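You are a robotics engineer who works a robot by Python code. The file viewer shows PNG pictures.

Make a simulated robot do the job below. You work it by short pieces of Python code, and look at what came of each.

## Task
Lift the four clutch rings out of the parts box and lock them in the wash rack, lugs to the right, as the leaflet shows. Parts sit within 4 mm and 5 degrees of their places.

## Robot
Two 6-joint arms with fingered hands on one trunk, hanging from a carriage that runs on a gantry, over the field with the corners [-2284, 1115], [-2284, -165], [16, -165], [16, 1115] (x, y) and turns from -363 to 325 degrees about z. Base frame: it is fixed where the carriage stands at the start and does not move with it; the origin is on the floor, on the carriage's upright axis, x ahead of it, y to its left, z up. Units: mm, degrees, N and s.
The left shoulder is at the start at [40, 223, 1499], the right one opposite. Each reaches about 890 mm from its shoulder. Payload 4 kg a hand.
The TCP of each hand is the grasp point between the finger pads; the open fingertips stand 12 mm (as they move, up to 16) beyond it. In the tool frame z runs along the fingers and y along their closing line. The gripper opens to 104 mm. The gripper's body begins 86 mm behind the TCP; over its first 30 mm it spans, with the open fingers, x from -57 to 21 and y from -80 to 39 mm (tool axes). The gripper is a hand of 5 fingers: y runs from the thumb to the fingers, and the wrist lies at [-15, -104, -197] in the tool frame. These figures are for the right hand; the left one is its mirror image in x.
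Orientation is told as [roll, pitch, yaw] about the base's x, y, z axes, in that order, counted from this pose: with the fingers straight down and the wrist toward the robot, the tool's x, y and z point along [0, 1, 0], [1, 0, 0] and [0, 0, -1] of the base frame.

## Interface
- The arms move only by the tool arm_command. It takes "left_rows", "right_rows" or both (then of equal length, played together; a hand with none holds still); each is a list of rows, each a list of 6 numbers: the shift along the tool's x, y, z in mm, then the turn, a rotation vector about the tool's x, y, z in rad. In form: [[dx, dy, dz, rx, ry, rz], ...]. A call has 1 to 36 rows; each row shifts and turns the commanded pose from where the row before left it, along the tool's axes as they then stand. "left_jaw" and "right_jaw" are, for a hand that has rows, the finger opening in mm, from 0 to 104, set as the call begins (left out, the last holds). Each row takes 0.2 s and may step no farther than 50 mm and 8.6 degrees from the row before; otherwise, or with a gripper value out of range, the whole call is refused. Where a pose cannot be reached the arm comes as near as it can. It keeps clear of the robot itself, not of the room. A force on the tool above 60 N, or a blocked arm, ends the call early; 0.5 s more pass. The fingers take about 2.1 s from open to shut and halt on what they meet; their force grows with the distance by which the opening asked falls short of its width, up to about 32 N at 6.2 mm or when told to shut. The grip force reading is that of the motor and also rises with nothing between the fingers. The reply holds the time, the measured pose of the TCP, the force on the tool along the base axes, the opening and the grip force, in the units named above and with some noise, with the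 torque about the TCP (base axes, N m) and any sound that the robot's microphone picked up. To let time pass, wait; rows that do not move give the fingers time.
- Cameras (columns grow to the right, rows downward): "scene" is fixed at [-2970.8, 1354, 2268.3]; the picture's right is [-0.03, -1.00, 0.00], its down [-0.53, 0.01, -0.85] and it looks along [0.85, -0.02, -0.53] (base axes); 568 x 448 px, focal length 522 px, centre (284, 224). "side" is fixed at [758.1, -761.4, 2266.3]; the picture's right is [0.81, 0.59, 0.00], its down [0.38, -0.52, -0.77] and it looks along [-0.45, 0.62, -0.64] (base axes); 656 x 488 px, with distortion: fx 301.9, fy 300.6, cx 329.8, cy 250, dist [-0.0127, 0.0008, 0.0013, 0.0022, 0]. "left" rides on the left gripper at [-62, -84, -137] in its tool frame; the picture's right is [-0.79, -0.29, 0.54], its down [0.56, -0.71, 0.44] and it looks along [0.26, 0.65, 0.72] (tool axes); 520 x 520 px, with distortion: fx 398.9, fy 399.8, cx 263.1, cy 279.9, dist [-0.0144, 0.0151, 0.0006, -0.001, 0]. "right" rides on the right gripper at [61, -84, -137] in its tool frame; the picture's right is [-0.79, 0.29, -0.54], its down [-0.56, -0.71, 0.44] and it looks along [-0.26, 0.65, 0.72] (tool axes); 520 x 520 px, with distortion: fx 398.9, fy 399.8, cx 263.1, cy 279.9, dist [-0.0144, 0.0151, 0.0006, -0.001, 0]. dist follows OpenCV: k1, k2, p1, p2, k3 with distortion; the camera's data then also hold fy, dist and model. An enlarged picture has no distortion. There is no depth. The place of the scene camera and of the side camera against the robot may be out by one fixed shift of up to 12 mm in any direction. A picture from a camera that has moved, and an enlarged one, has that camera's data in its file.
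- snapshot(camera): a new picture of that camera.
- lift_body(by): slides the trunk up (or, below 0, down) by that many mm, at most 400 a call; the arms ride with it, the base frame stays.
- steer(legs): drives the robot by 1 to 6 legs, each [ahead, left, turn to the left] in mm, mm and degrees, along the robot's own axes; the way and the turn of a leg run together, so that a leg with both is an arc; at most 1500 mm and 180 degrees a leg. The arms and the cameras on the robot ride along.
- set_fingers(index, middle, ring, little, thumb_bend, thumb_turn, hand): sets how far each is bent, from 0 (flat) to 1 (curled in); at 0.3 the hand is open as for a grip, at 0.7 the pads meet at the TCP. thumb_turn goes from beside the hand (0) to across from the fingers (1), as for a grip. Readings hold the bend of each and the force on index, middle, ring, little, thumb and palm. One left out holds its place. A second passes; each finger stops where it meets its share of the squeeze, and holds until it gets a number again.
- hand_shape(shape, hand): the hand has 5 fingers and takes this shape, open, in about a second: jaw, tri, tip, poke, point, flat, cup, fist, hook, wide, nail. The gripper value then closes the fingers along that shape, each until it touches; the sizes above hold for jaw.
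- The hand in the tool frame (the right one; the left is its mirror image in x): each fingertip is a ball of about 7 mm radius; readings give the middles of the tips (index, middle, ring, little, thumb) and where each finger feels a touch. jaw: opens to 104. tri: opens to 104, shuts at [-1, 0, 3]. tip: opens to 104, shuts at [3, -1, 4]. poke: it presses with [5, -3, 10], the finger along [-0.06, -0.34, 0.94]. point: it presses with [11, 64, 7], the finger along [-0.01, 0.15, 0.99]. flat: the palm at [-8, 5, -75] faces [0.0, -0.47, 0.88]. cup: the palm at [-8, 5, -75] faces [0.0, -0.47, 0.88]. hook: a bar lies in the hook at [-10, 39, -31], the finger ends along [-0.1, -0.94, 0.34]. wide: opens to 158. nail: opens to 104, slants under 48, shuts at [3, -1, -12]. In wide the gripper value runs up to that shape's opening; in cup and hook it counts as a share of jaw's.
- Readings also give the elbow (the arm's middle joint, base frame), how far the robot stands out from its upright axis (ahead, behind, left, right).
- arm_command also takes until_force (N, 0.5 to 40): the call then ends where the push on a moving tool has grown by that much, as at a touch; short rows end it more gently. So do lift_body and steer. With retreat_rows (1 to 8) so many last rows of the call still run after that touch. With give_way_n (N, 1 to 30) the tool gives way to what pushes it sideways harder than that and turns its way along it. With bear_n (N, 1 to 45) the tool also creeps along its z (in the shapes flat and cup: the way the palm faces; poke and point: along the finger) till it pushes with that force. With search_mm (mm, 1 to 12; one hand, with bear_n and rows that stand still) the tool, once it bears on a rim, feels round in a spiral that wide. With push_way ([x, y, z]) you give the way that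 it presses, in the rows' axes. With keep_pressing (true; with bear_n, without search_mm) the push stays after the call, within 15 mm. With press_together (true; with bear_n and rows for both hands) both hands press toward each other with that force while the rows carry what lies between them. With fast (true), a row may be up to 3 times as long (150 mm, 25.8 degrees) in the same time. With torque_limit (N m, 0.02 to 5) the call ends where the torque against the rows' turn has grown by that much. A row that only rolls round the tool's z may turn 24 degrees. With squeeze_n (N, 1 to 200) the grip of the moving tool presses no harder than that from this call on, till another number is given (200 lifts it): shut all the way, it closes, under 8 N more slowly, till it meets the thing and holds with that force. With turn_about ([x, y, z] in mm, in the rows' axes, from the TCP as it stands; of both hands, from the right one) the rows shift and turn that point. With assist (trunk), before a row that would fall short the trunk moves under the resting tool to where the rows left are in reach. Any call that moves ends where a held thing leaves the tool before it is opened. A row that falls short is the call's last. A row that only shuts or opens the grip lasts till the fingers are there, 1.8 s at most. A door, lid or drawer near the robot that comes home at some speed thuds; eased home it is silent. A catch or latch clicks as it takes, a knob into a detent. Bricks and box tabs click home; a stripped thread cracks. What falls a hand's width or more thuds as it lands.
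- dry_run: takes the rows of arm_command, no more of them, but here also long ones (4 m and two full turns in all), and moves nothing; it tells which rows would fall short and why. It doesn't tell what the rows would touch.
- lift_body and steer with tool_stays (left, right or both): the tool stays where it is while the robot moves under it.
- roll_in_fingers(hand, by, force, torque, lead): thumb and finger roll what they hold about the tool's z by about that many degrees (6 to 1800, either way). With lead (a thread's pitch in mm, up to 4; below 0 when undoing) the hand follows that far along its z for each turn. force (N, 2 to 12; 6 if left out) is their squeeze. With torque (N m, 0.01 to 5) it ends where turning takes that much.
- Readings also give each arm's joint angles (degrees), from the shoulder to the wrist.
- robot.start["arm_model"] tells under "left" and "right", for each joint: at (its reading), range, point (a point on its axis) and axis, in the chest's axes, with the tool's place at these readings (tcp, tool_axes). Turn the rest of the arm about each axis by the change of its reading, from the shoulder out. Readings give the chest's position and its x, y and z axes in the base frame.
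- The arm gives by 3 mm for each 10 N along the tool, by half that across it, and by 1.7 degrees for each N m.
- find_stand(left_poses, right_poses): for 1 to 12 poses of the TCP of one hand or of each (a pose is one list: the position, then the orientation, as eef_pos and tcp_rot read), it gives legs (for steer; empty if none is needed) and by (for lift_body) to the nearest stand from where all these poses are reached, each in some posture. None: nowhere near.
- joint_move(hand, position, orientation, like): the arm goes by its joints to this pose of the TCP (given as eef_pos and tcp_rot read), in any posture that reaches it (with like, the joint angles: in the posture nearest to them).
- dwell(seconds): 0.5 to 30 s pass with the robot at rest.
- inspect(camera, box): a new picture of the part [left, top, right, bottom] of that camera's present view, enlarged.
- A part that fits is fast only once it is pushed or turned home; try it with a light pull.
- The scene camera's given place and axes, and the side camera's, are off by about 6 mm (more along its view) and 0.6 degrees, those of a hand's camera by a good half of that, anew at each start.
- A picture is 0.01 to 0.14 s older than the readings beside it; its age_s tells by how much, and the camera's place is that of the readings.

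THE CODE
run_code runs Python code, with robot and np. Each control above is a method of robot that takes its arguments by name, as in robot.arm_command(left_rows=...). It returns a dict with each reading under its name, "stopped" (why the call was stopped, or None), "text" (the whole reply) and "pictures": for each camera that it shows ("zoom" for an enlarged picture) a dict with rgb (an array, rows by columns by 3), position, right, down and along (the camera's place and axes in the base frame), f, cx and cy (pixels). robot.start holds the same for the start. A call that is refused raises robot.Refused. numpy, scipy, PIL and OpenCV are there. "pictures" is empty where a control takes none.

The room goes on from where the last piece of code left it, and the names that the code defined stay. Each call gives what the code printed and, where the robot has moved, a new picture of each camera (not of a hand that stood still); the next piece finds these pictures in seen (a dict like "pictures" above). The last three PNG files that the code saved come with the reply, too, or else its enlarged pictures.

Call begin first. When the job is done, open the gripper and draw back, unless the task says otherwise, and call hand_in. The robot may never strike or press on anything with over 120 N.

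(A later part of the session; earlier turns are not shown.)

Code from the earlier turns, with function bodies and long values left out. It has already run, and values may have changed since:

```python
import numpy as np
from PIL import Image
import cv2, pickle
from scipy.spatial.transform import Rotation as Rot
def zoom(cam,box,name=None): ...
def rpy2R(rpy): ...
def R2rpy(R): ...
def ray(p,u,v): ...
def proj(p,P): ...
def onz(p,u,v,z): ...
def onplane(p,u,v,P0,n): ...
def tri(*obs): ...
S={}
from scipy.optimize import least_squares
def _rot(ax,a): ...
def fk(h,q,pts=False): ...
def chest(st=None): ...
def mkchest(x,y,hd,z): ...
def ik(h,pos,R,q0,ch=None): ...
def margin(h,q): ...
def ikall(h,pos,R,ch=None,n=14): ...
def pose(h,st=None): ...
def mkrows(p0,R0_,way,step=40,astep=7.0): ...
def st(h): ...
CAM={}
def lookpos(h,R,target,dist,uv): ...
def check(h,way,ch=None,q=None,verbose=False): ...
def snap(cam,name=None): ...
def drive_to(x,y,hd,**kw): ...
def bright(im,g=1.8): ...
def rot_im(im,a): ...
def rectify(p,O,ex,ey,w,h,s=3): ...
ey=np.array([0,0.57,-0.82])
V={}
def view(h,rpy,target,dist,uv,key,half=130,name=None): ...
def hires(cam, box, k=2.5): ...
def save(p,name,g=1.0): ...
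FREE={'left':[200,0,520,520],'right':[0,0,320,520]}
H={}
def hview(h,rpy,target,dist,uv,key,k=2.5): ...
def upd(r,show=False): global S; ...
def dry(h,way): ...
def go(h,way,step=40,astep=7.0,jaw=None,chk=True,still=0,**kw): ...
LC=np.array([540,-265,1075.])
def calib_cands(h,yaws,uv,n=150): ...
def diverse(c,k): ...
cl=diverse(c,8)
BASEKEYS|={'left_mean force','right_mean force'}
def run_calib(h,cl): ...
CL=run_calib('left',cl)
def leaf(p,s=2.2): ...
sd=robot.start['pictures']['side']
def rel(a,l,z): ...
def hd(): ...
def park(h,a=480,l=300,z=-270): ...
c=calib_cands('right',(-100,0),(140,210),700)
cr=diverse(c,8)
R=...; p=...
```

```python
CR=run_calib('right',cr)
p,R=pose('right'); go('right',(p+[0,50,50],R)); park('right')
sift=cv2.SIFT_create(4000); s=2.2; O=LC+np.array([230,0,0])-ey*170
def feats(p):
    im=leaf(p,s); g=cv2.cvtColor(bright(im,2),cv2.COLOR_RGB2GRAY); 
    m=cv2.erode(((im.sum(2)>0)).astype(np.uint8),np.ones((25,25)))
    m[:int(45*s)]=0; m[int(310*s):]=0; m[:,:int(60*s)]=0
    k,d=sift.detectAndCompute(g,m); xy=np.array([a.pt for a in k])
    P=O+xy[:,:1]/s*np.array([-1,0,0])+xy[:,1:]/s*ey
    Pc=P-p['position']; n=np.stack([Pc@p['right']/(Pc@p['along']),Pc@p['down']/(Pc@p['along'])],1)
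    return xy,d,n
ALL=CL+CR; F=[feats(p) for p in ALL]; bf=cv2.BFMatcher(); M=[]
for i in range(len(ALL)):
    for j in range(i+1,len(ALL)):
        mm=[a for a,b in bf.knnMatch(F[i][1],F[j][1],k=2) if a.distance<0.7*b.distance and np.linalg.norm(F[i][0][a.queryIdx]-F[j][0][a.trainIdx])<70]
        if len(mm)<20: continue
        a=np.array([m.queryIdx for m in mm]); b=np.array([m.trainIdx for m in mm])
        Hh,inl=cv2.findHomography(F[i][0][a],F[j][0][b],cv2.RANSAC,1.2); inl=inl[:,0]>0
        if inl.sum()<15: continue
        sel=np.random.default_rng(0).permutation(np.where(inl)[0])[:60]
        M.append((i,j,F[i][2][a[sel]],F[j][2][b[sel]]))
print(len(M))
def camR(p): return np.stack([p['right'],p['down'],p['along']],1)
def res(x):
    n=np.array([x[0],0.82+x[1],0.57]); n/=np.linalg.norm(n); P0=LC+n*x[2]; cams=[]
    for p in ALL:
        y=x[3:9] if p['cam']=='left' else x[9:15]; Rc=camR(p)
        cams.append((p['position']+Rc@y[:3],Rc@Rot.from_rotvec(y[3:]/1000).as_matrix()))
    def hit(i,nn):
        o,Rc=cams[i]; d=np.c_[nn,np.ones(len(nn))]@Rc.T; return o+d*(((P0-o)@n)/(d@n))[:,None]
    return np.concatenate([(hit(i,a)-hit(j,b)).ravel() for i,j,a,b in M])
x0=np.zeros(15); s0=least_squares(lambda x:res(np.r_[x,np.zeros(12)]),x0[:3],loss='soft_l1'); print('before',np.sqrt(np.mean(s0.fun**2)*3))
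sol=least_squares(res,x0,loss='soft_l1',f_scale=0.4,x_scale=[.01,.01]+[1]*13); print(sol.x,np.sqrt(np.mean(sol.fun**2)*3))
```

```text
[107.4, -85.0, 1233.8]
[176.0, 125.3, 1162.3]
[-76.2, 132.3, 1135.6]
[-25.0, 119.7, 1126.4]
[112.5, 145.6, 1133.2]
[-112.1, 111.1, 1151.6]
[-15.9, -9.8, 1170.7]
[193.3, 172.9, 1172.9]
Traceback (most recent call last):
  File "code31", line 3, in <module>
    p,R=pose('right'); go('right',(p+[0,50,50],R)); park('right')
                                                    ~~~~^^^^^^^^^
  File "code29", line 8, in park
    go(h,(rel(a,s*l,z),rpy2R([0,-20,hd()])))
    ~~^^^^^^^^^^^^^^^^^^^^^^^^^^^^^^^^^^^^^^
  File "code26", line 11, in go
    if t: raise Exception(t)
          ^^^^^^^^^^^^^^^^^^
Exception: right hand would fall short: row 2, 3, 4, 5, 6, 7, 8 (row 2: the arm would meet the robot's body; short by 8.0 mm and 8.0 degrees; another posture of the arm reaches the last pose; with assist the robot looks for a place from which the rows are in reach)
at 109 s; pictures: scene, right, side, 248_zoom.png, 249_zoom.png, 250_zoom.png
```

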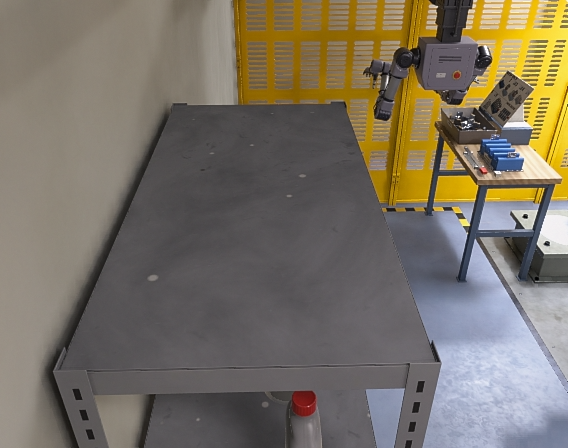

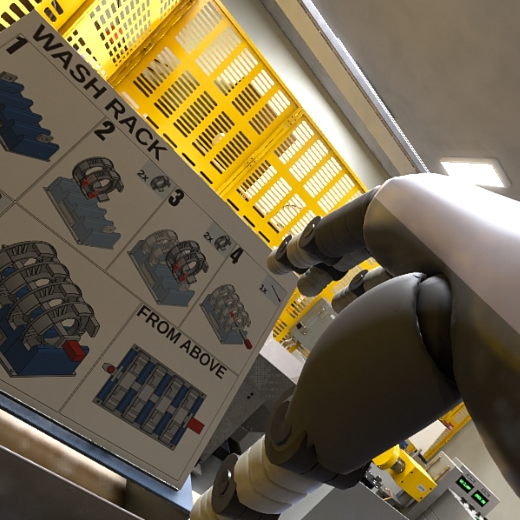

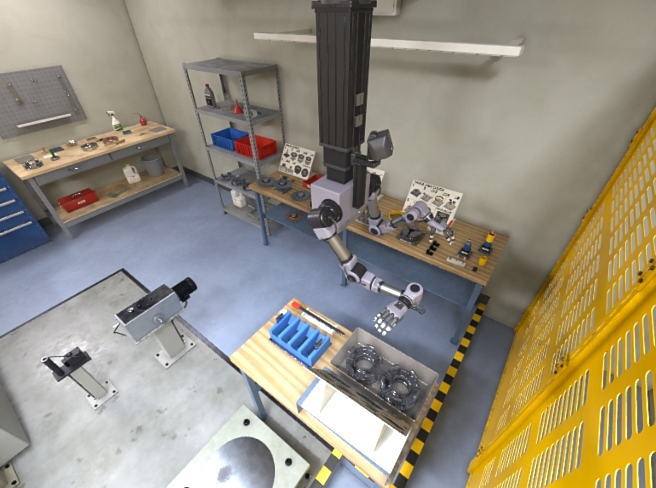

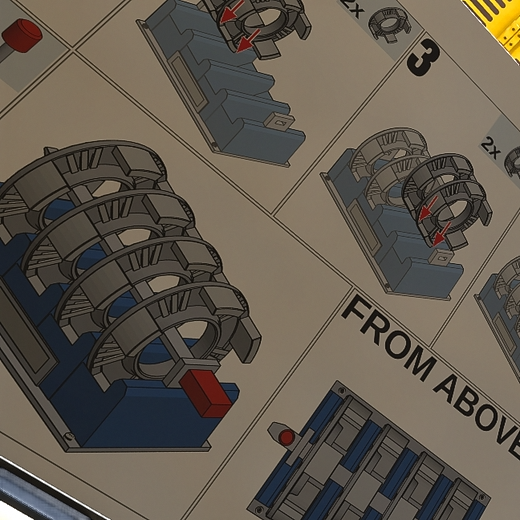

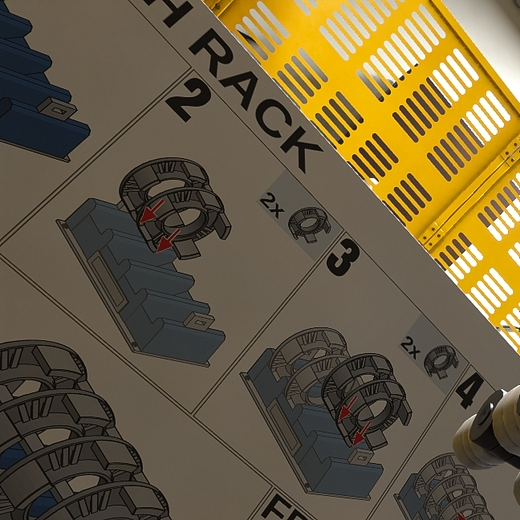

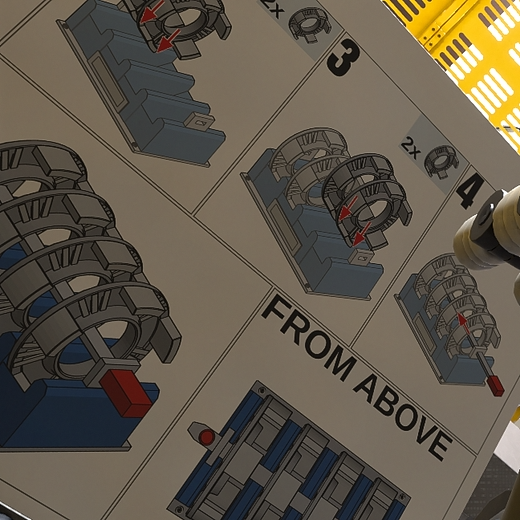

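```python
def jway(h,q1,q0=None,ch=None,dq=6):
    q0=np.array(S[h+'_joint angles']) if q0 is None else np.array(q0); c,C=ch or chest()
    n=max(1,int(np.ceil(np.abs(np.array(q1)-q0).max()/dq))); way=[]
    for i in range(1,n+1):
        t,Rt=fk(h,q0+(np.array(q1)-q0)*i/n); way.append((c+C@t,C@Rt))
    return way
def goj(h,p,R,like=None,zmin=1000,**kw):
    q,e=ik(h,p,R,S[h+'_joint angles'] if like is None else like)
    if e>1: raise Exception(f'ik {e} {q}')
    way=jway(h,q); way[-1]=(np.array(p,float),R); P=np.array([w[0] for w in way])
    if P[:,2].min()<zmin: raise Exception(f'low {P}')
    return go(h,way,step=48,astep=8.4,**kw)
def park(h,a=480,l=300,z=-270):
    s=1 if h=='left' else -1
    goj(h,rel(a,s*l,z),rpy2R([0,-20,hd()]),like=[10,10,0,120,0,-80,0])
park('right'); st('right')
sift=cv2.SIFT_create(4000); s=2.2; O=LC+np.array([230,0,0])-ey*170
def feats(p):
    im=leaf(p,s); g=cv2.cvtColor(bright(im,2),cv2.COLOR_RGB2GRAY); 
    m=cv2.erode(((im.sum(2)>0)).astype(np.uint8),np.ones((25,25)))
    m[:int(45*s)]=0; m[int(310*s):]=0; m[:,:int(60*s)]=0
    k,d=sift.detectAndCompute(g,m); xy=np.array([a.pt for a in k])
    P=O+xy[:,:1]/s*np.array([-1,0,0])+xy[:,1:]/s*ey
    Pc=P-p['position']; n=np.stack([Pc@p['right']/(Pc@p['along']),Pc@p['down']/(Pc@p['along'])],1)
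    return xy,d,n
ALL=CL+CR; F=[feats(p) for p in ALL]; bf=cv2.BFMatcher(); M=[]
for i in range(len(ALL)):
    for j in range(i+1,len(ALL)):
        mm=[a for a,b in bf.knnMatch(F[i][1],F[j][1],k=2) if a.distance<0.7*b.distance and np.linalg.norm(F[i][0][a.queryIdx]-F[j][0][a.trainIdx])<70]
        if len(mm)<20: continue
        a=np.array([m.queryIdx for m in mm]); b=np.array([m.trainIdx for m in mm])
        Hh,inl=cv2.findHomography(F[i][0][a],F[j][0][b],cv2.RANSAC,1.2); inl=inl[:,0]>0
        if inl.sum()<15: continue
        sel=np.random.default_rng(0).permutation(np.where(inl)[0])[:60]
        M.append((i,j,F[i][2][a[sel]],F[j][2][b[sel]]))
print(len(M))
def camR(p): return np.stack([p['right'],p['down'],p['along']],1)
def res(x):
    n=np.array([x[0],0.82+x[1],0.57]); n/=np.linalg.norm(n); P0=LC+n*x[2]; cams=[]
    for p in ALL:
        y=x[3:9] if p['cam']=='left' else x[9:15]; Rc=camR(p)
        cams.append((p['position']+Rc@y[:3],Rc@Rot.from_rotvec(y[3:]/1000).as_matrix()))
    def hit(i,nn):
        o,Rc=cams[i]; d=np.c_[nn,np.ones(len(nn))]@Rc.T; return o+d*(((P0-o)@n)/(d@n))[:,None]
    return np.concatenate([(hit(i,a)-hit(j,b)).ravel() for i,j,a,b in M])
x0=np.zeros(15); s0=least_squares(lambda x:res(np.r_[x,np.zeros(12)]),x0[:3],loss='soft_l1'); print('before',np.sqrt(np.mean(s0.fun**2)*3))
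sol=least_squares(res,x0,loss='soft_l1',f_scale=0.4,x_scale=[.01,.01]+[1]*13); print(sol.x,np.sqrt(np.mean(sol.fun**2)*3))
```

```text
right t 112.4 pos [459.0, 78.6, 1195.7] rpy [-0.4, -19.8, 0.3] F [-0.2, -0.7, 0.5] M [0.01, 0.02, 0.01] gap 103.7 ff [0.0, 0.0, 0.0, 0.0, 0.0, 0.0] q [1.8, 12.4, 0.0, 136.5, 6.9, -80.9, 8.8]
120
before 5.315075857726706
[ -0.02   0.16 -14.05  -4.45   1.76  -0.19  -1.08   4.17  17.78   0.64  -2.62   0.44  -3.   -17.    12.74] 1.2912596378203596
at 112 s; pictures: scene, right, side
```

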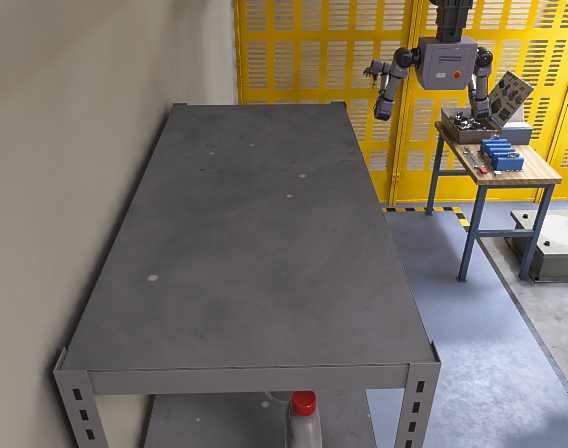

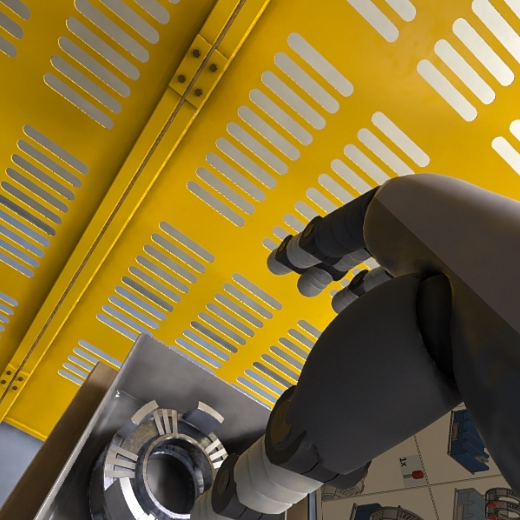

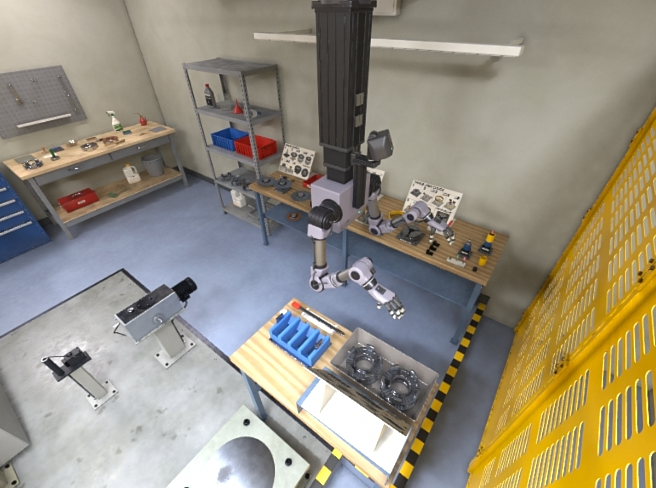

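```python
def res2(x,pv=None):
    n=np.array([x[0],0.82+x[1],0.57]); n/=np.linalg.norm(n); P0=LC+n*x[2]; cams=[]
    for k,p in enumerate(ALL):
        l=p['cam']=='left'; y=x[3:9] if l else x[9:15]; z=x[15:19] if l else x[19:23]; Rc=camR(p)
        o=p['position']+Rc@y[:3]; Rr=Rc@Rot.from_rotvec(y[3:]/1000).as_matrix()
        if pv is not None: o=o+pv[k,:3]; Rr=Rot.from_rotvec(pv[k,3:]/1000).as_matrix()@Rr
        cams.append((o,Rr,z))
    def hit(i,nn):
        o,Rc,z=cams[i]; nn=nn*(1+z[0]/1000+z[3]/1000*(nn**2).sum(1,keepdims=True))+z[1:3]/1000
        d=np.c_[nn,np.ones(len(nn))]@Rc.T; return o+d*(((P0-o)@n)/(d@n))[:,None]
    return np.concatenate([(hit(i,a[:25])-hit(j,b[:25])).ravel() for i,j,a,b in M])
s2=least_squares(res2,np.r_[sol.x,np.zeros(8)],loss='soft_l1',f_scale=0.4,x_scale=[.01,.01]+[1]*21); print(s2.x,np.sqrt(np.mean(s2.fun**2)*3))
def r3(x): 
    pv=x[15:].reshape(-1,6); return np.r_[res2(np.r_[x[:15],np.zeros(8)],pv)/3,(pv/[1,1,1,2,2,2]).ravel()*0.3]
s3=least_squares(r3,np.r_[sol.x,np.zeros(6*len(ALL))],x_scale=[.01,.01]+[1]*(13+6*len(ALL)),max_nfev=8); print(s3.x[:15]); print(s3.x[15:].reshape(-1,6))
print(np.sqrt(np.mean(res2(np.r_[s3.x[:15],np.zeros(8)],s3.x[15:].reshape(-1,6))**2)*3))
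for i in range(3):
    r=robot.snapshot(camera='right'); p=r['pictures']['right']; print(p['position'],p['along']*1000,r.get('right_eef_pos'),r.get('right_tcp_rot'))
for i in range(3):
    r=robot.dwell(seconds=0.5); p=snap('right'); print(p['position'],p['along']*1000,r.get('right_eef_pos'),r.get('right_tcp_rot'))
```

```text
[ -0.02   0.16 -14.04  -3.59   1.19   2.49   1.56   3.93  17.79   1.34  -2.51  -1.23   1.19 -10.75  14.01   2.18  -0.46   3.3   -2.44  -6.37  -9.42
   3.8   -3.11] 1.2691780528284646
[ -0.02   0.17 -14.39  -2.36   2.19   0.36  -3.69   2.29   4.25  -2.31  -1.65   0.73   3.41  -8.45   0.48]
[[ 0.04  0.58  0.48 -0.87  0.45  0.88]
 [-0.59 -0.33 -0.55 -0.02  0.45 -0.79]
 [ 0.59 -0.28 -0.3   1.01  0.93  0.13]
 [ 0.06  1.44  0.21  0.78  0.05  0.68]
 [-0.26 -0.14  0.74 -0.61  0.04  0.42]
 [-0.12 -0.31  0.02 -0.99  0.85 -0.54]
 [-0.71 -0.38 -0.06  0.08 -1.02 -0.78]
 [-0.09 -0.41  0.06  0.15 -0.67 -0.39]
 [ 0.06 -0.5   0.87 -0.09  0.49 -0.62]
 [ 0.95  0.1   0.42  0.19 -1.65  0.07]
 [-0.11  0.55 -1.01  0.19 -0.42  0.01]
 [ 0.75  0.27 -0.14  0.29 -0.2   0.5 ]
 [ 0.31  0.1  -0.54  0.93  1.8   1.19]
 [ 0.02 -0.74 -0.41 -0.12  0.14 -0.4 ]
 [-0.67 -0.    0.18 -0.2   1.23 -0.47]
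 [-0.24  0.06  0.03 -0.81 -0.38  0.77]]
0.18384680244278745
[ 334.9  141.9 1295.7] [ 853.  -258.6 -453.4] None None
[ 334.9  141.9 1295.7] [ 853.  -258.6 -453.4] None None
[ 334.9  141.9 1295.7] [ 853.  -258.6 -453.4] None None
[ 335.   141.5 1295.7] [ 852.3 -258.5 -454.8] [459.0, 78.4, 1195.4] [-0.3, -19.7, 0.1]
[ 335.1  141.5 1295.7] [ 852.1 -258.7 -454.9] [459.0, 78.3, 1195.4] [-0.3, -19.7, 0.1]
[ 335.1  141.5 1295.7] [ 852.2 -258.7 -454.9] [459.1, 78.3, 1195.4] [-0.3, -19.7, 0.1]
at 114 s; pictures: scene, side
```

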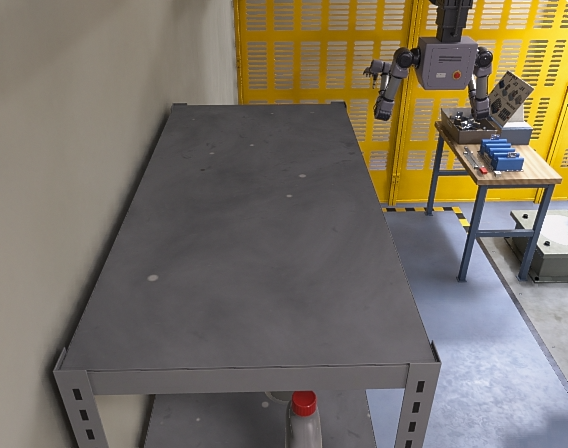

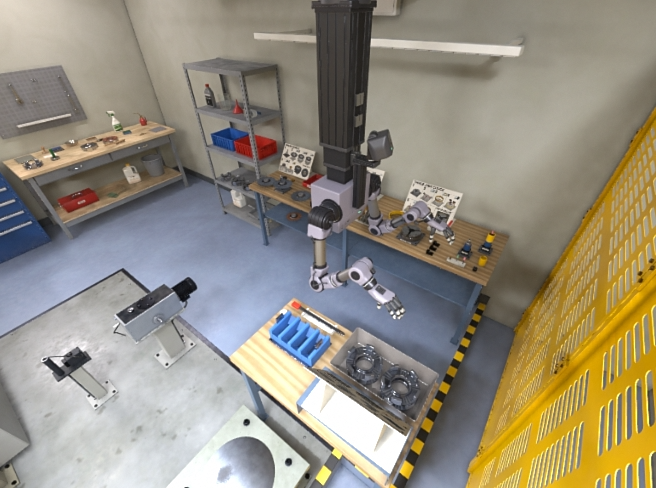

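```python
CORR={'left':s3.x[3:9].copy(),'right':s3.x[9:15].copy()}
def fix(p,cam=None):
    cam=cam or p.get('cam')
    if p.get('fixed') or cam not in CORR: return p
    y=CORR[cam]; Rc=camR(p); q=dict(p); q['position']=p['position']+Rc@y[:3]; Rr=Rc@Rot.from_rotvec(y[3:]/1000).as_matrix()
    q['right'],q['down'],q['along']=Rr.T; q['fixed']=True; q['cam']=cam; return q
for k in H: H[k]=fix(H[k])
for k in V: V[k]=fix(V[k],'left')
def hr(cam,box=None,k=2.5): return fix(hires(cam,box or FREE[cam],k))
def zm(cam,P,half=60,name=None):
    p=robot.snapshot(camera=cam)['pictures'][cam]; u,v=proj(fix(p,cam),P)[0]; Hh,W=p['rgb'].shape[:2]; hw=half*W/Hh
    u=float(np.clip(u,hw,W-hw)); v=float(np.clip(v,half,Hh-half))
    return fix(zoom(cam,[u-hw,v-half,u+hw,v+half],name),cam)
k1,k2,k3=H['k1'],H['k2'],H['k3']
pts={
'w5 back in-low':[(506,440),(579,249),(386,371)],
'w5 back top in':[(512,423),(582,223),(388,348)],
'w5 back top out':[(535,406),(604,211),(399,332)],
'w4 back top L':[(383,518),(455,323),(313,464)],
'w4 back top R':[(402,504),(475,311),(323,449)],
'w4 back low L':[(379,534),(453,346),(311,486)],
'w3 back top L':[(263,607),(337,417),(237,584)],
'w3 back top R':[(280,594),(355,404),(248,568)],
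'w2 back top L':[(152,688),(228,504),(157,707)],
'w2 back top R':[(168,676),(244,492),(169,691)],
'w4 front top L':[(596,796),(651,454),(641,541)],
'w4 front top R':[(623,780),(682,435),(657,517)],
'w4 front low L':[(588,811),(647,482),(639,568)],
'w4 front low R':[(636,782),(700,441),(667,519)],
'w3 front top L':[(440,894),(486,573),(548,700)],
'w3 front top R':[(464,879),(514,556),(565,674)],
'w2 front top L':[(299,979),(334,686),(452,867)],
'w2 front top R':[(321,965),(358,666),(467,838)],
'w2 front low L':[(296,988),(331,703),(448,888)],
'earR top back L':[(577,457),(626,177),(460,299)],
'earR top back R':[(599,441),(643,161),(471,284)],
'earR top front L':[(662,545),(707,199),(574,309)],
'earR top front R':[(686,530),(731,183),(586,290)],
'earR bottom front L':[(671,587),(728,283),(594,371)],
'V4 back edge R':[(579,557),(665,369),(493,456)],
'V4 back top R':[(515,463),(590,283),(403,397)],
'plate front L top':[(269,1088),(299,906),(456,1106)],
'bench back R':[(499,167),(603,155),(270,281)],
}
for n_,(a,b,c_) in pts.items(): print(n_,*tri((k1,*a),(k2,*b),(k3,*c_)))
```

```text
w5 back in-low [ -77.6 -186.7  876.5] [0.1, 0.3, 0.4]
w5 back top in [ -82.2 -183.9  888. ] [0.5, 0.3, 0.6]
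w5 back top out [ -94.4 -186.6  884.3] [0.2, 0.7, 0.6]
w4 back top L [ -13.6 -184.   888.1] [0.3, 0.8, 0.8]
w4 back top R [ -24.3 -186.2  885.2] [0.1, 0.5, 0.4]
w4 back low L [  -8.  -186.   877.7] [0.6, 0.6, 0.8]
w3 back top L [  54.9 -183.8  887.8] [0.4, 1.3, 1.1]
w3 back top R [  44.9 -184.9  886.5] [0.4, 0.7, 0.8]
w2 back top L [ 123.1 -185.4  886.4] [0.2, 1.2, 1.0]
w2 back top R [ 113.3 -186.   885.4] [0.4, 0.9, 0.7]
w4 front top L [-13.5 -26.5 886.3] [0.4, 1.1, 0.8]
w4 front top R [-25.1 -26.5 885.1] [0.3, 0.8, 0.7]
w4 front low L [ -8.1 -26.  876.8] [0.4, 0.8, 0.4]
w4 front low R [-28.9 -25.2 879.1] [0.0, 0.4, 0.4]
w3 front top L [ 55.7 -25.6 887. ] [0.3, 0.8, 0.8]
w3 front top R [ 44.4 -25.6 886. ] [0.7, 0.8, 1.1]
w2 front top L [124.7 -26.5 884.1] [0.7, 1.3, 1.3]
w2 front top R [113.1 -26.4 885.4] [0.6, 1.0, 1.0]
w2 front low L [130.4 -26.4 877.4] [0.6, 0.9, 0.3]
earR top back L [ -83.6 -131.2  922.3] [0.2, 0.7, 0.8]
earR top back R [ -92.4 -131.3  922.4] [0.8, 1.1, 0.5]
earR top front L [-83.7 -80.7 922.1] [0.4, 0.1, 0.5]
earR top front R [-93.1 -80.7 921.5] [0.3, 0.3, 0.4]
earR bottom front L [-82.8 -80.1 886.9] [0.9, 1.5, 0.7]
V4 back edge R [ -76.6 -144.9  820.8] [0.8, 0.7, 0.9]
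V4 back top R [ -76.5 -184.4  858.9] [0.6, 1.1, 0.6]
plate front L top [195.6 -13.1 799.4] [5.4, 4.3, 1.3]
bench back R [-194.1 -399.3  796.7] [0.5, 0.4, 0.8]
at 114 s; pictures: none, as the robot has not moved
```

```python
YC=-105.8; WX=[187.8,118.8,49.8,-19.2,-88.2]; SX=[(WX[i]+WX[i+1])/2 for i in range(4)]; ZT=886.2
def rack_lines(zf=803):
    L=[]
    for x in WX:
        for y in (YC-80,YC+80):
            L.append([(x-11,y,zf),(x-11,y,ZT-9),(x-5.5,y,ZT),(x+5.5,y,ZT),(x+11,y,ZT-9),(x+11,y,zf)])
        for dx,z in [(-11,ZT-9),(-5.5,ZT),(5.5,ZT),(11,ZT-9)]: L.append([(x+dx,YC-80,z),(x+dx,YC+80,z)])
    for x in (WX[0],WX[4]):
        for dx in (-4.6,4.6):
            L.append([(x+dx,YC-25.3,ZT),(x+dx,YC-25.3,922),(x+dx,YC+25.3,922),(x+dx,YC+25.3,ZT)])
            L.append([(x+dx,YC-12,899),(x+dx,YC-12,909),(x+dx,YC+12,909),(x+dx,YC+12,899),(x+dx,YC-12,899)])
    for x in SX:
        for dx in (-23.5,23.5):
            for s_ in (-1,1): L.append([(x+dx,YC+s_*80,860),(x+dx,YC+s_*39,820),(x+dx,YC+s_*39,zf)])
        L.append([(x-23.5,YC-39,zf),(x+23.5,YC-39,zf)]); L.append([(x-23.5,YC-39,820),(x+23.5,YC-39,820)]); L.append([(x-23.5,YC+39,820),(x+23.5,YC+39,820)])
    return L
def overlay(p,lines,name,col=(0,255,0),g=1.2,crop=None):
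    im=bright(p['rgb'],g).copy()
    for l in lines:
        l=np.array(l,float)
        if ((l-p['position'])@p['along']).min()<20: continue
        cv2.polylines(im,[np.round(proj(p,l)*16).astype(np.int32)],False,col,1,cv2.LINE_AA,4)
    if crop: im=im[crop[1]:crop[3],crop[0]:crop[2]]
    if name: Image.fromarray(im).save(name)
    return im
overlay(k2,rack_lines(),'a.png',crop=(100,130,800,950)); overlay(k3,rack_lines(),'b.png',crop=(50,250,800,1150))
print('floor corner',tri((k1,590,580),(k2,681,399),(k3,505,481)))
print('pin tip',tri((k1,488,799),(k2,563,578)),'head',tri((k1,436,738),(k2,521,542)))
for uv in [(424,722),(451,755),(488,799),(409,733),(438,714)]: print(onz(k1,*uv,811))
```

```text
floor corner (array([ -76. , -141.6,  802.6]), [2.3, 0.3, 2.5])
pin tip (array([ 23.7, -69.4, 819.4]), [1.0, 1.0]) head (array([  25.8, -108.8,  816.9]), [0.9, 0.9])
[  27.34 -122.09  811.  ]
[ 25.63 -99.89 811.  ]
[ 23.1  -71.64 811.  ]
[  36.51 -121.66  811.  ]
[  19.49 -121.49  811.  ]
at 114 s; pictures: a.png, b.png
```

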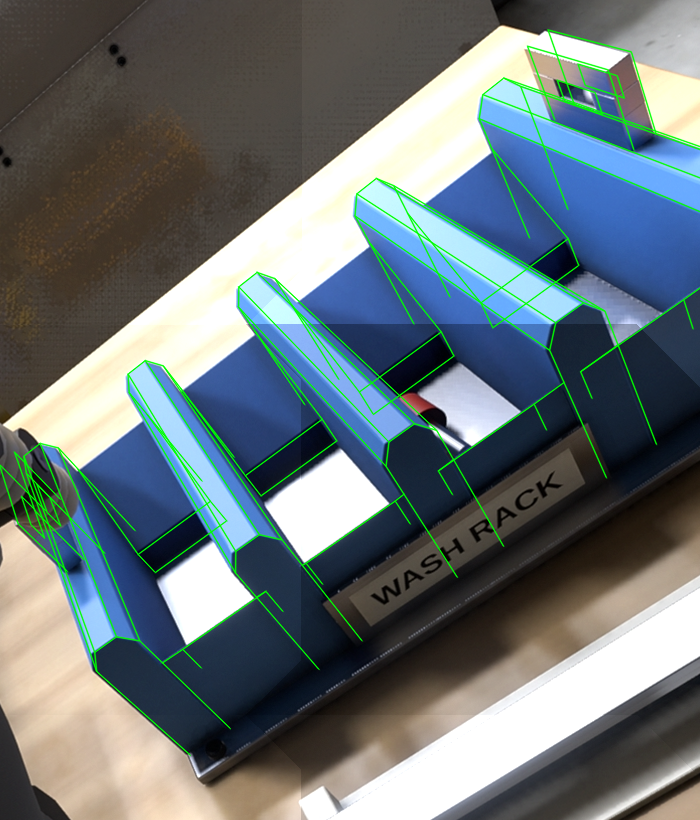

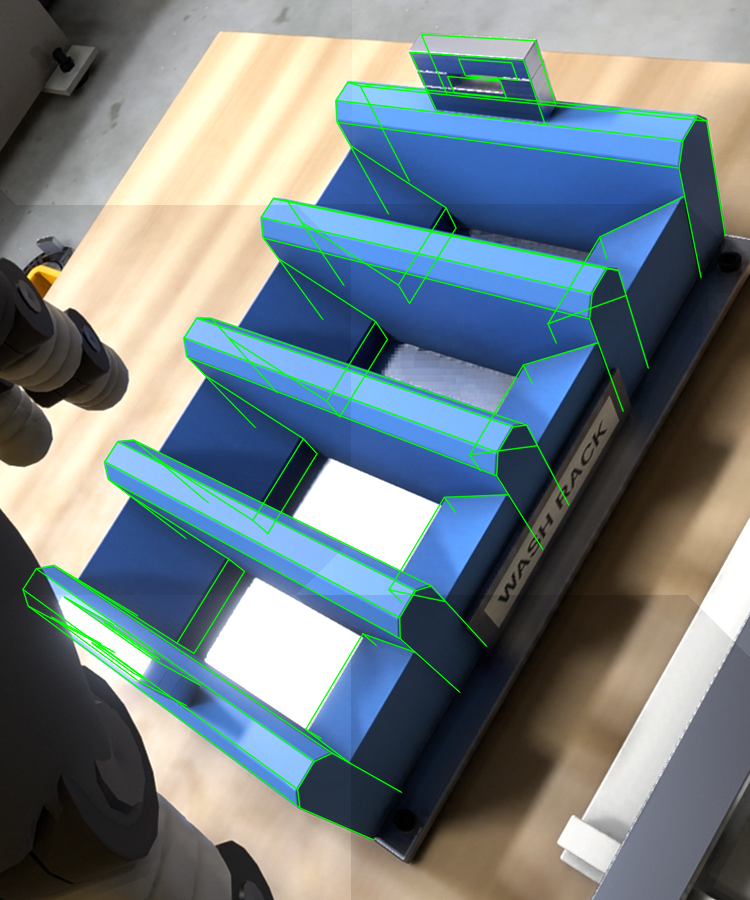

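```python
def fing(h): print(S[h+'_shape'],'gap',S[h+'_finger_gap'],'bend',S[h+'_bend'],'\n   ',S[h+'_fingertips'])
def jaw(h,g,n=1,**kw): upd(robot.arm_command(**{h+'_rows':[[0.]*6]*n,h+'_jaw':g},**kw))
h='right'
for sh in ['tip','nail','tri','poke','point','hook','flat','fist','wide']:
    upd(robot.hand_shape(shape=sh,hand=h)); fing(h)
    if sh in ('tip','nail','tri'):
        for g in (50,20,0): jaw(h,g); fing(h)
upd(robot.hand_shape(shape='jaw',hand=h)); fing(h)
for g in (70,50,20,0): jaw(h,g); fing(h)
jaw(h,104)
```

```text
tip gap 99.0 bend [0.32, 0.92, 0.93, 0.92, 0.3, 0.98] 
    [[11.1, 56.4, 3.0], [-10.1, -3.3, -44.7], [-25.9, -6.3, -51.7], [-41.3, -11.0, -56.0], [-0.2, -59.3, 1.9]]
tip gap 46.0 bend [0.55, 0.93, 0.95, 0.96, 0.52, 1.0] 
    [[8.2, 27.0, 4.2], [-10.1, -2.8, -47.8], [-25.8, -7.6, -56.0], [-41.9, -9.8, -62.1], [0.6, -31.0, 3.4]]
tip gap 20.3 bend [0.63, 0.93, 0.95, 0.96, 0.62, 1.0] 
    [[6.8, 15.8, 3.8], [-10.2, -5.0, -46.7], [-26.4, -7.5, -55.5], [-41.9, -9.8, -62.1], [0.2, -18.6, 3.4]]
tip gap 0.0 bend [0.72, 0.94, 0.97, 0.98, 0.72, 1.0] 
    [[4.8, -2.6, 2.3], [-10.1, -4.3, -49.7], [-25.3, -6.7, -57.4], [-42.8, -9.7, -64.0], [-4.2, -1.5, 1.2]]
nail gap 94.0 bend [0.33, 0.93, 0.95, 0.96, 0.34, 0.98] 
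    [[11.5, 54.6, 4.3], [-9.8, -3.4, -47.0], [-26.2, -6.7, -56.4], [-42.3, -10.2, -62.1], [0.1, -51.4, 4.5]]
nail gap 46.1 bend [0.63, 0.94, 0.96, 0.96, 0.38, 1.0] 
    [[7.2, 26.9, -11.5], [-10.7, -4.1, -48.4], [-26.2, -6.7, -56.4], [-42.3, -10.2, -62.1], [0.5, -28.9, -10.8]]
nail gap 19.2 bend [0.72, 0.93, 0.95, 0.96, 0.5, 1.0] 
    [[7.0, 15.9, -11.9], [-9.8, -3.8, -46.7], [-25.9, -7.3, -54.9], [-42.3, -10.2, -62.1], [1.2, -17.4, -13.7]]
nail gap 0.0 bend [0.77, 0.94, 0.96, 0.97, 0.56, 1.0] 
    [[6.0, 1.4, -13.3], [-10.2, -5.0, -48.0], [-26.0, -6.5, -55.9], [-41.6, -9.7, -62.9], [0.5, -6.1, -13.7]]
tri gap 92.7 bend [0.32, 0.36, 0.95, 0.96, 0.33, 0.99] 
    [[10.5, 54.7, 5.2], [-10.2, 51.1, 4.1], [-26.3, -7.4, -55.5], [-41.2, -9.9, -61.8], [-1.0, -53.2, 2.9]]
tri gap 46.5 bend [0.51, 0.52, 0.95, 0.96, 0.53, 1.0] 
    [[6.9, 30.7, 4.0], [-10.4, 31.5, 3.9], [-26.0, -7.3, -56.1], [-41.2, -9.9, -61.8], [-0.2, -31.0, 2.6]]
tri gap 18.9 bend [0.66, 0.66, 0.96, 0.97, 0.63, 1.0] 
    [[7.2, 14.3, 3.7], [-8.9, 13.6, 1.2], [-26.0, -7.1, -56.4], [-42.0, -9.9, -63.2], [1.1, -10.4, 1.3]]
tri gap 0.1 bend [0.7, 0.72, 0.96, 0.97, 0.71, 1.0] 
    [[6.3, 3.3, 4.7], [-10.4, -0.1, 1.6], [-26.0, -7.1, -56.4], [-42.0, -9.9, -63.2], [-0.6, -4.2, 2.0]]
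poke gap 0.1 bend [0.68, 0.89, 0.93, 0.93, 1.0, 0.95] 
    [[5.6, 5.7, 5.2], [-9.6, -3.7, -40.8], [-25.7, -7.2, -52.2], [-41.9, -9.5, -57.4], [11.8, 0.8, -37.7]]
point gap 0.1 bend [0.26, 0.96, 0.97, 0.96, 0.97, 0.84] 
    [[12.3, 67.2, -2.0], [-9.9, -8.3, -51.9], [-26.5, -9.6, -58.1], [-41.6, -11.7, -60.7], [20.6, 34.1, -26.9]]
hook gap 40.0 bend [0.58, 0.5, 0.52, 0.63, 0.77, 0.13] 
    [[9.6, 34.5, -15.8], [-10.4, 39.6, -10.4], [-28.9, 36.3, -12.2], [-48.2, 24.5, -28.8], [48.8, 49.2, -42.6]]
flat gap 0.0 bend [0.01, 0.03, 0.07, 0.11, 0.34, 0.02] 
    [[15.3, 95.3, -23.0], [-10.0, 102.5, -15.8], [-33.5, 89.9, -17.0], [-57.8, 68.3, -30.2], [40.9, 56.7, -47.0]]
fist gap 0.0 bend [0.98, 0.99, 0.98, 0.96, 0.93, 0.81] 
    [[7.1, -5.8, -54.4], [-10.6, -7.1, -56.0], [-27.2, -9.7, -59.1], [-41.9, -10.8, -62.3], [21.8, 21.5, -20.1]]
wide gap 144.9 bend [0.18, 0.19, 0.17, 0.12, 0.0, 0.94] 
    [[13.0, 77.6, -12.0], [-10.3, 79.3, -12.1], [-33.2, 77.5, -14.4], [-57.5, 67.7, -29.8], [3.2, -82.6, -10.4]]
jaw gap 103.5 bend [0.28, 0.29, 0.28, 0.27, 0.3, 0.97] 
    [[10.5, 60.9, 2.3], [-9.7, 60.0, 2.3], [-31.2, 61.5, -0.8], [-54.4, 57.6, -18.9], [1.0, -59.6, 2.5]]
jaw gap 70.3 bend [0.43, 0.43, 0.43, 0.44, 0.43, 0.99] 
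    [[8.7, 41.9, 4.1], [-9.7, 41.7, 3.9], [-29.7, 42.0, -0.8], [-52.1, 40.7, -11.6], [0.3, -41.9, 2.7]]
jaw gap 48.4 bend [0.51, 0.51, 0.51, 0.49, 0.51, 1.0] 
    [[8.5, 31.0, 4.1], [-10.0, 30.8, 4.0], [-29.3, 32.3, 0.6], [-50.3, 32.3, -10.5], [0.2, -31.9, 2.8]]
jaw gap 20.7 bend [0.66, 0.63, 0.62, 0.62, 0.62, 1.0] 
    [[7.2, 14.2, 3.3], [-9.5, 16.9, 4.3], [-26.9, 18.2, 0.0], [-47.1, 18.8, -12.1], [0.0, -15.2, 2.1]]
jaw gap 0.0 bend [0.7, 0.71, 0.71, 0.71, 0.72, 1.0] 
    [[5.3, 4.4, 4.1], [-10.6, 2.1, 2.3], [-25.9, 3.2, 0.2], [-44.5, 4.9, -11.4], [-0.4, -1.3, 0.6]]
at 150 s; pictures: scene, right, side
```

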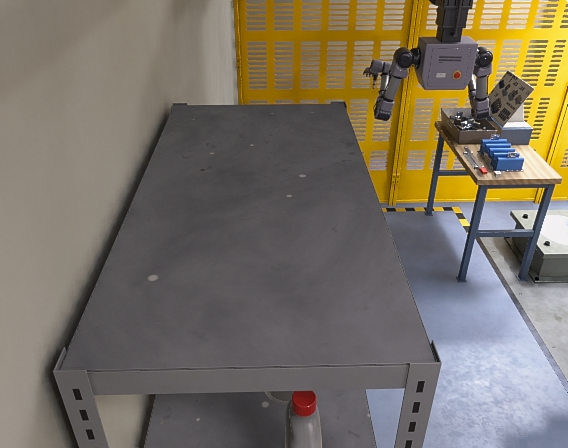

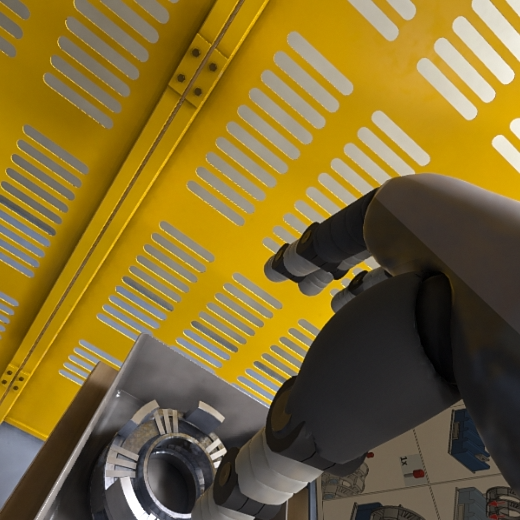

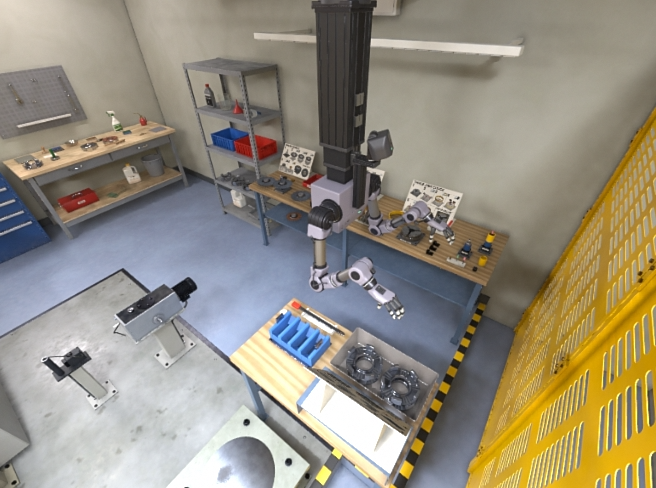

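```python
go('right',(np.array([480,90,1160.]),rpy2R([0,-20,0])))
tgt=pose('right')[0]+pose('right')[1]@np.array([0,0,-50])
for rpy in ([0,-45,-85],[20,-40,-85],[-20,-40,-80],[0,-35,-75],[30,-30,-90],[45,-10,-90],[60,0,-80]):
    R=rpy2R(rpy); p=lookpos('left',R,tgt,380,(390,230)); q,e=ik('left',p,R,S['left_joint angles']); cp=p+R@CAM['left']['p']
    print(rpy,p,q,round(e,1),pose('right')[1].T@(cp-tgt))
```

```text
[0, -45, -85] [ 530.52  317.19 1219.85] [ 30.97 -12.98   0.    91.66  67.65 -90.6  -57.16] 0.0 [376.61   7.63 -50.1 ]
[20, -40, -85] [ 468.64  322.45 1253.85] [ 16.62 -23.     0.   120.06  51.18 -94.48 -60.99] 19.1 [ 355.22  -80.17 -108.59]
[-20, -40, -80] [ 565.29  304.32 1209.  ] [ 48.13 -11.12   0.    60.64  72.07 -94.03 -55.79] 0.0 [369.88  78.56 -37.65]
[0, -35, -75] [ 491.53  320.06 1257.9 ] [  26.47  -23.      0.    110.77   46.53 -100.46  -45.18] 7.7 [ 355.26  -27.92 -131.94]
[30, -30, -90] [ 456.66  310.51 1294.49] [  22.19  -23.      0.    123.09   50.9  -102.18  -62.81] 52.7 [ 336.07  -80.92 -157.82]
[45, -10, -90] [ 409.14  266.33 1356.38] [  29.34  -23.      0.    131.26   54.75 -113.97  -64.89] 140.7 [ 267.41 -120.15 -241.78]
[60, 0, -80] [ 341.27  218.5  1364.36] [  19.74  -23.      0.    144.     60.13 -112.75  -76.61] 230.7 [ 184.67 -208.82 -258.25]
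at 151 s; pictures: scene, right, side
```

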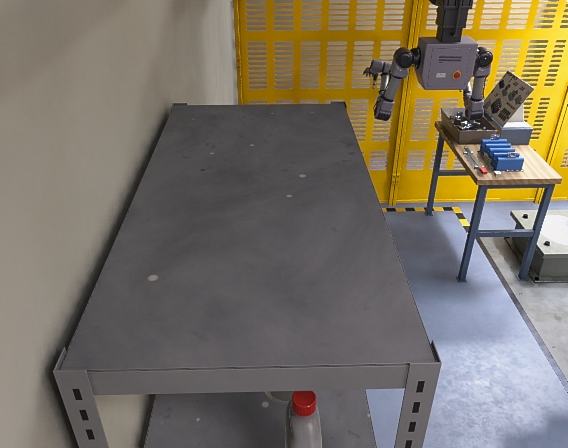

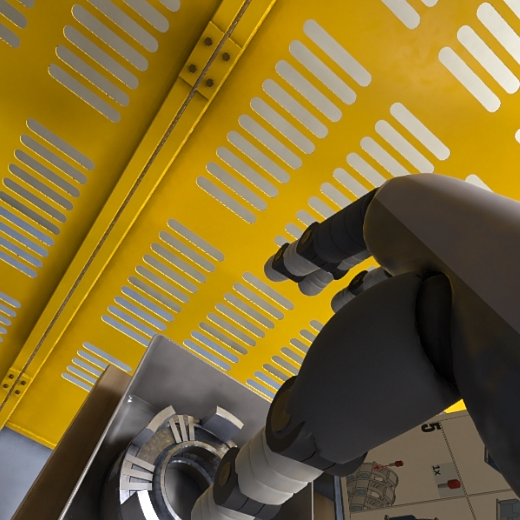

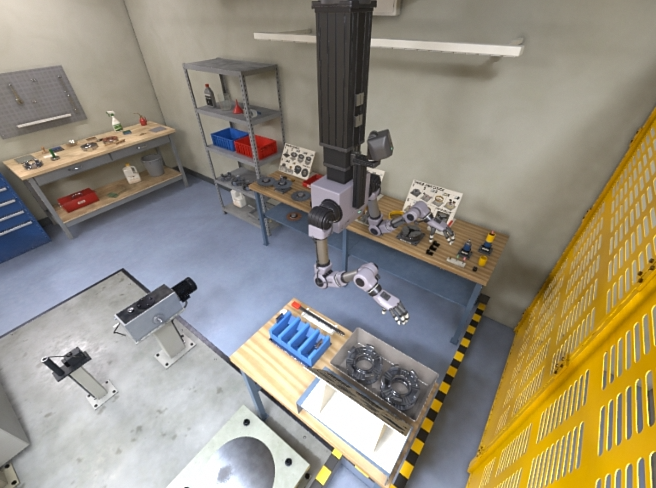

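```python
def okq(h,q,m=8): return margin(h,q)>m and q[1]>-7
def findview(h,target,dirn,dists=(380,),spread=0,n=120,ch=None,zmin=1000,q0=None,extra=None):
    rng=np.random.default_rng(2); q0=np.array(S[h+'_joint angles']) if q0 is None else q0; out=[]; c=CAM[h]; dirn=np.array(dirn,float); dirn/=np.linalg.norm(dirn)
    for i in range(n):
        uv=(rng.uniform(350,440),rng.uniform(110,330)); 
        if h=='right': uv=(526-uv[0],uv[1])
        d=c['along']+(uv[0]-263.1)/399*c['right']+(uv[1]-279.9)/399*c['down']; d/=np.linalg.norm(d)
        dd=dirn+rng.normal(size=3)*spread; dd/=np.linalg.norm(dd)
        Ra=Rot.align_vectors([-dd],[d])[0].as_matrix(); R=Rot.from_rotvec(dd*rng.uniform(-np.pi,np.pi)).as_matrix()@Ra
        p=lookpos(h,R,target,rng.choice(dists),uv)
        if p[2]<zmin or (extra and not extra(p,R)): continue
        q,e=ik(h,p,R,q0,ch)
        if e<1 and okq(h,q): out.append((np.abs(q-q0).max()-margin(h,q)+200*np.linalg.norm(dd-dirn),p,R,q))
    out.sort(key=lambda a:a[0]); return out
o=findview('left',tgt,pose('right')[1][:,0],(420,480,520),0.04,200); print(len(o),o[0][1],R2rpy(o[0][2]),o[0][3])
goj('left',o[0][1],o[0][2],like=o[0][3]); upd(robot.dwell(seconds=0.5))
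def handpic(h,cam,axis='x',x0=0,s=3.0,grid=True):
    t,R=pose(h); z=zm(cam,t+R@np.array([0,0,-50]),110 if cam in CORR else 40)
    if axis=='x': im=rectify(z,t+R@np.array([x0,-130,-170]),R[:,1],R[:,2],260,200,s); o=(130,170)
    else: im=rectify(z,t+R@np.array([-130,x0,-170]),R[:,0],R[:,2],260,200,s); o=(130,170)
    im=bright(im,1.3).copy()
    if grid:
        for a in range(-120,130,20):
            for b in range(-160,30,20): cv2.circle(im,(int((a+o[0])*s),int((b+o[1])*s)),3 if a==0 or b==0 else 1,(255,0,0),-1)
    return im
upd(robot.hand_shape(shape='tri',hand='right')); jaw('right',55); fing('right'); save(handpic('right','left'),'a.png')
upd(robot.set_fingers(ring=0,little=0,hand='right')); fing('right'); save(handpic('right','left'),'b.png')
```

```text
166 [ 457.87  367.59 1107.63] [-68.58  -7.6  -44.34] [ 24.5   -4.53   0.    78.97  74.66 -95.73  -6.71]
tri gap 54.0 bend [0.49, 0.49, 0.95, 0.96, 0.5, 1.0] 
    [[8.8, 35.6, 4.0], [-10.1, 34.0, 3.6], [-25.8, -6.9, -54.6], [-41.6, -10.4, -61.6], [-0.6, -35.3, 2.9]]
fingers gap 55.9 bend [0.49, 0.49, 0.75, 0.77, 0.49, 1.0] 
    [[8.8, 35.6, 4.0], [-10.1, 34.9, 4.4], [-27.0, 10.0, -22.5], [-44.1, 3.8, -34.2], [-0.5, -36.4, 2.5]]
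at 158 s; pictures: scene, right, left, side, a.png, b.png
```

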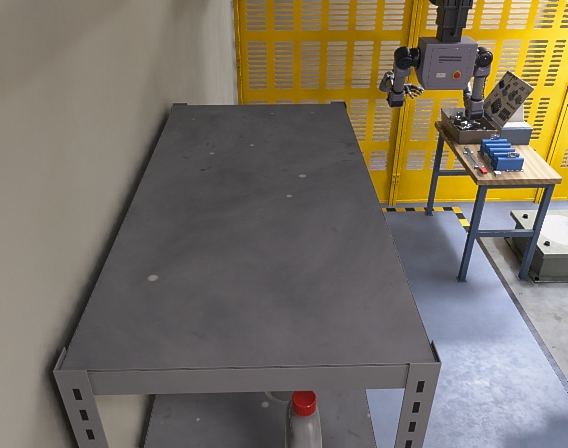

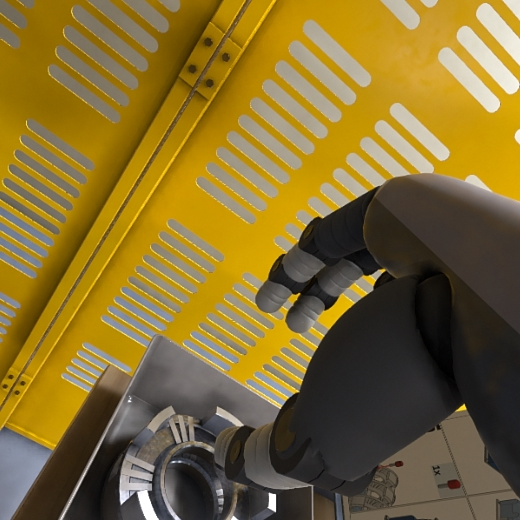

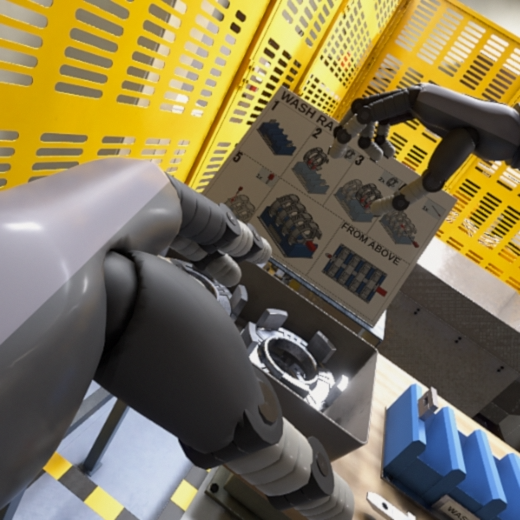

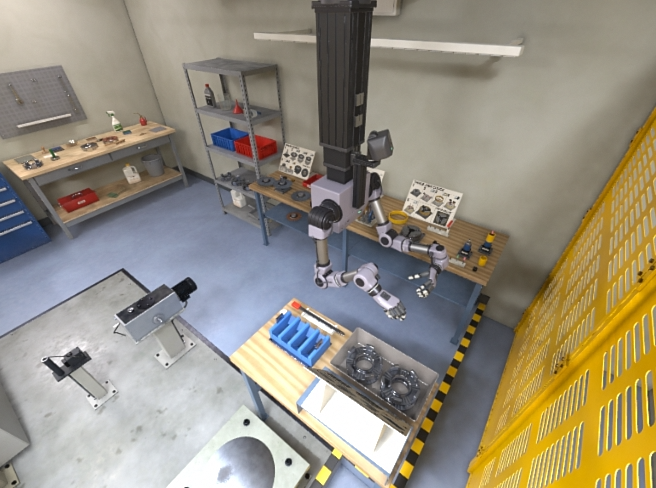

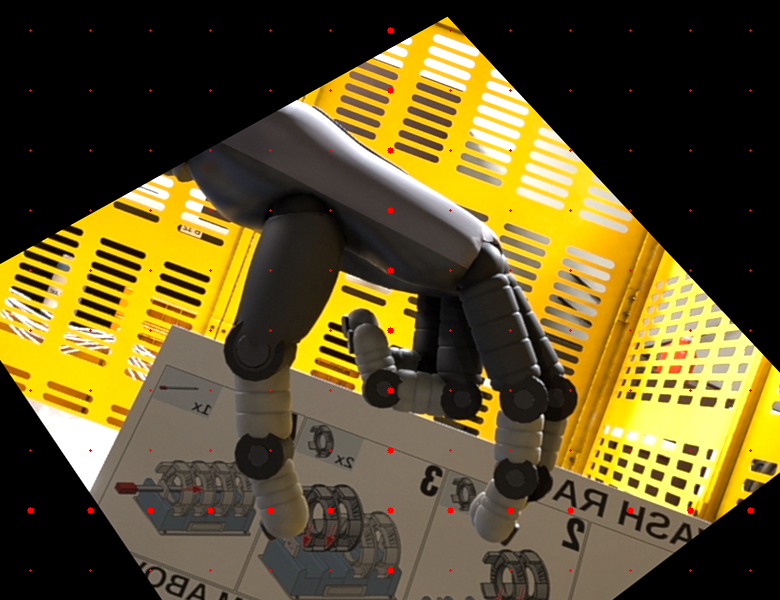

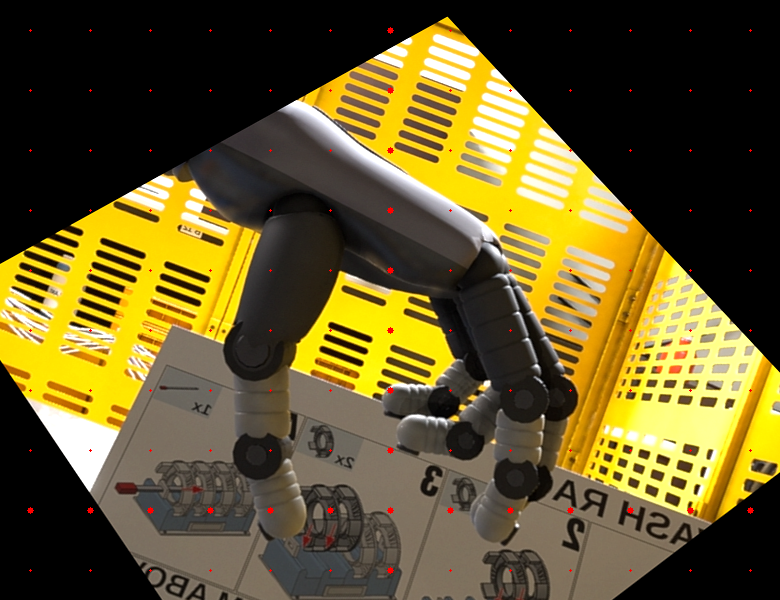

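```python
upd(robot.dwell(seconds=3)); fing('right'); save(handpic('right','left'),'a.png')
upd(robot.set_fingers(middle=0,hand='right')); upd(robot.dwell(seconds=2)); fing('right'); save(handpic('right','left'),'b.png')
```

```text
fingers gap 55.9 bend [0.49, 0.49, 0.03, 0.02, 0.57, 1.0] 
    [[8.8, 35.6, 4.0], [-10.1, 34.9, 4.4], [-35.6, 94.1, -21.1], [-59.9, 74.3, -35.5], [-0.5, -36.4, 2.5]]
fingers gap 55.7 bend [0.49, 0.0, 0.0, 0.0, 0.48, 1.0] 
    [[8.8, 35.6, 4.0], [-10.0, 106.2, -19.2], [-34.9, 97.9, -24.1], [-59.2, 75.5, -36.0], [-0.5, -36.4, 2.5]]
at 164 s; pictures: scene, side, a.png, b.png
```

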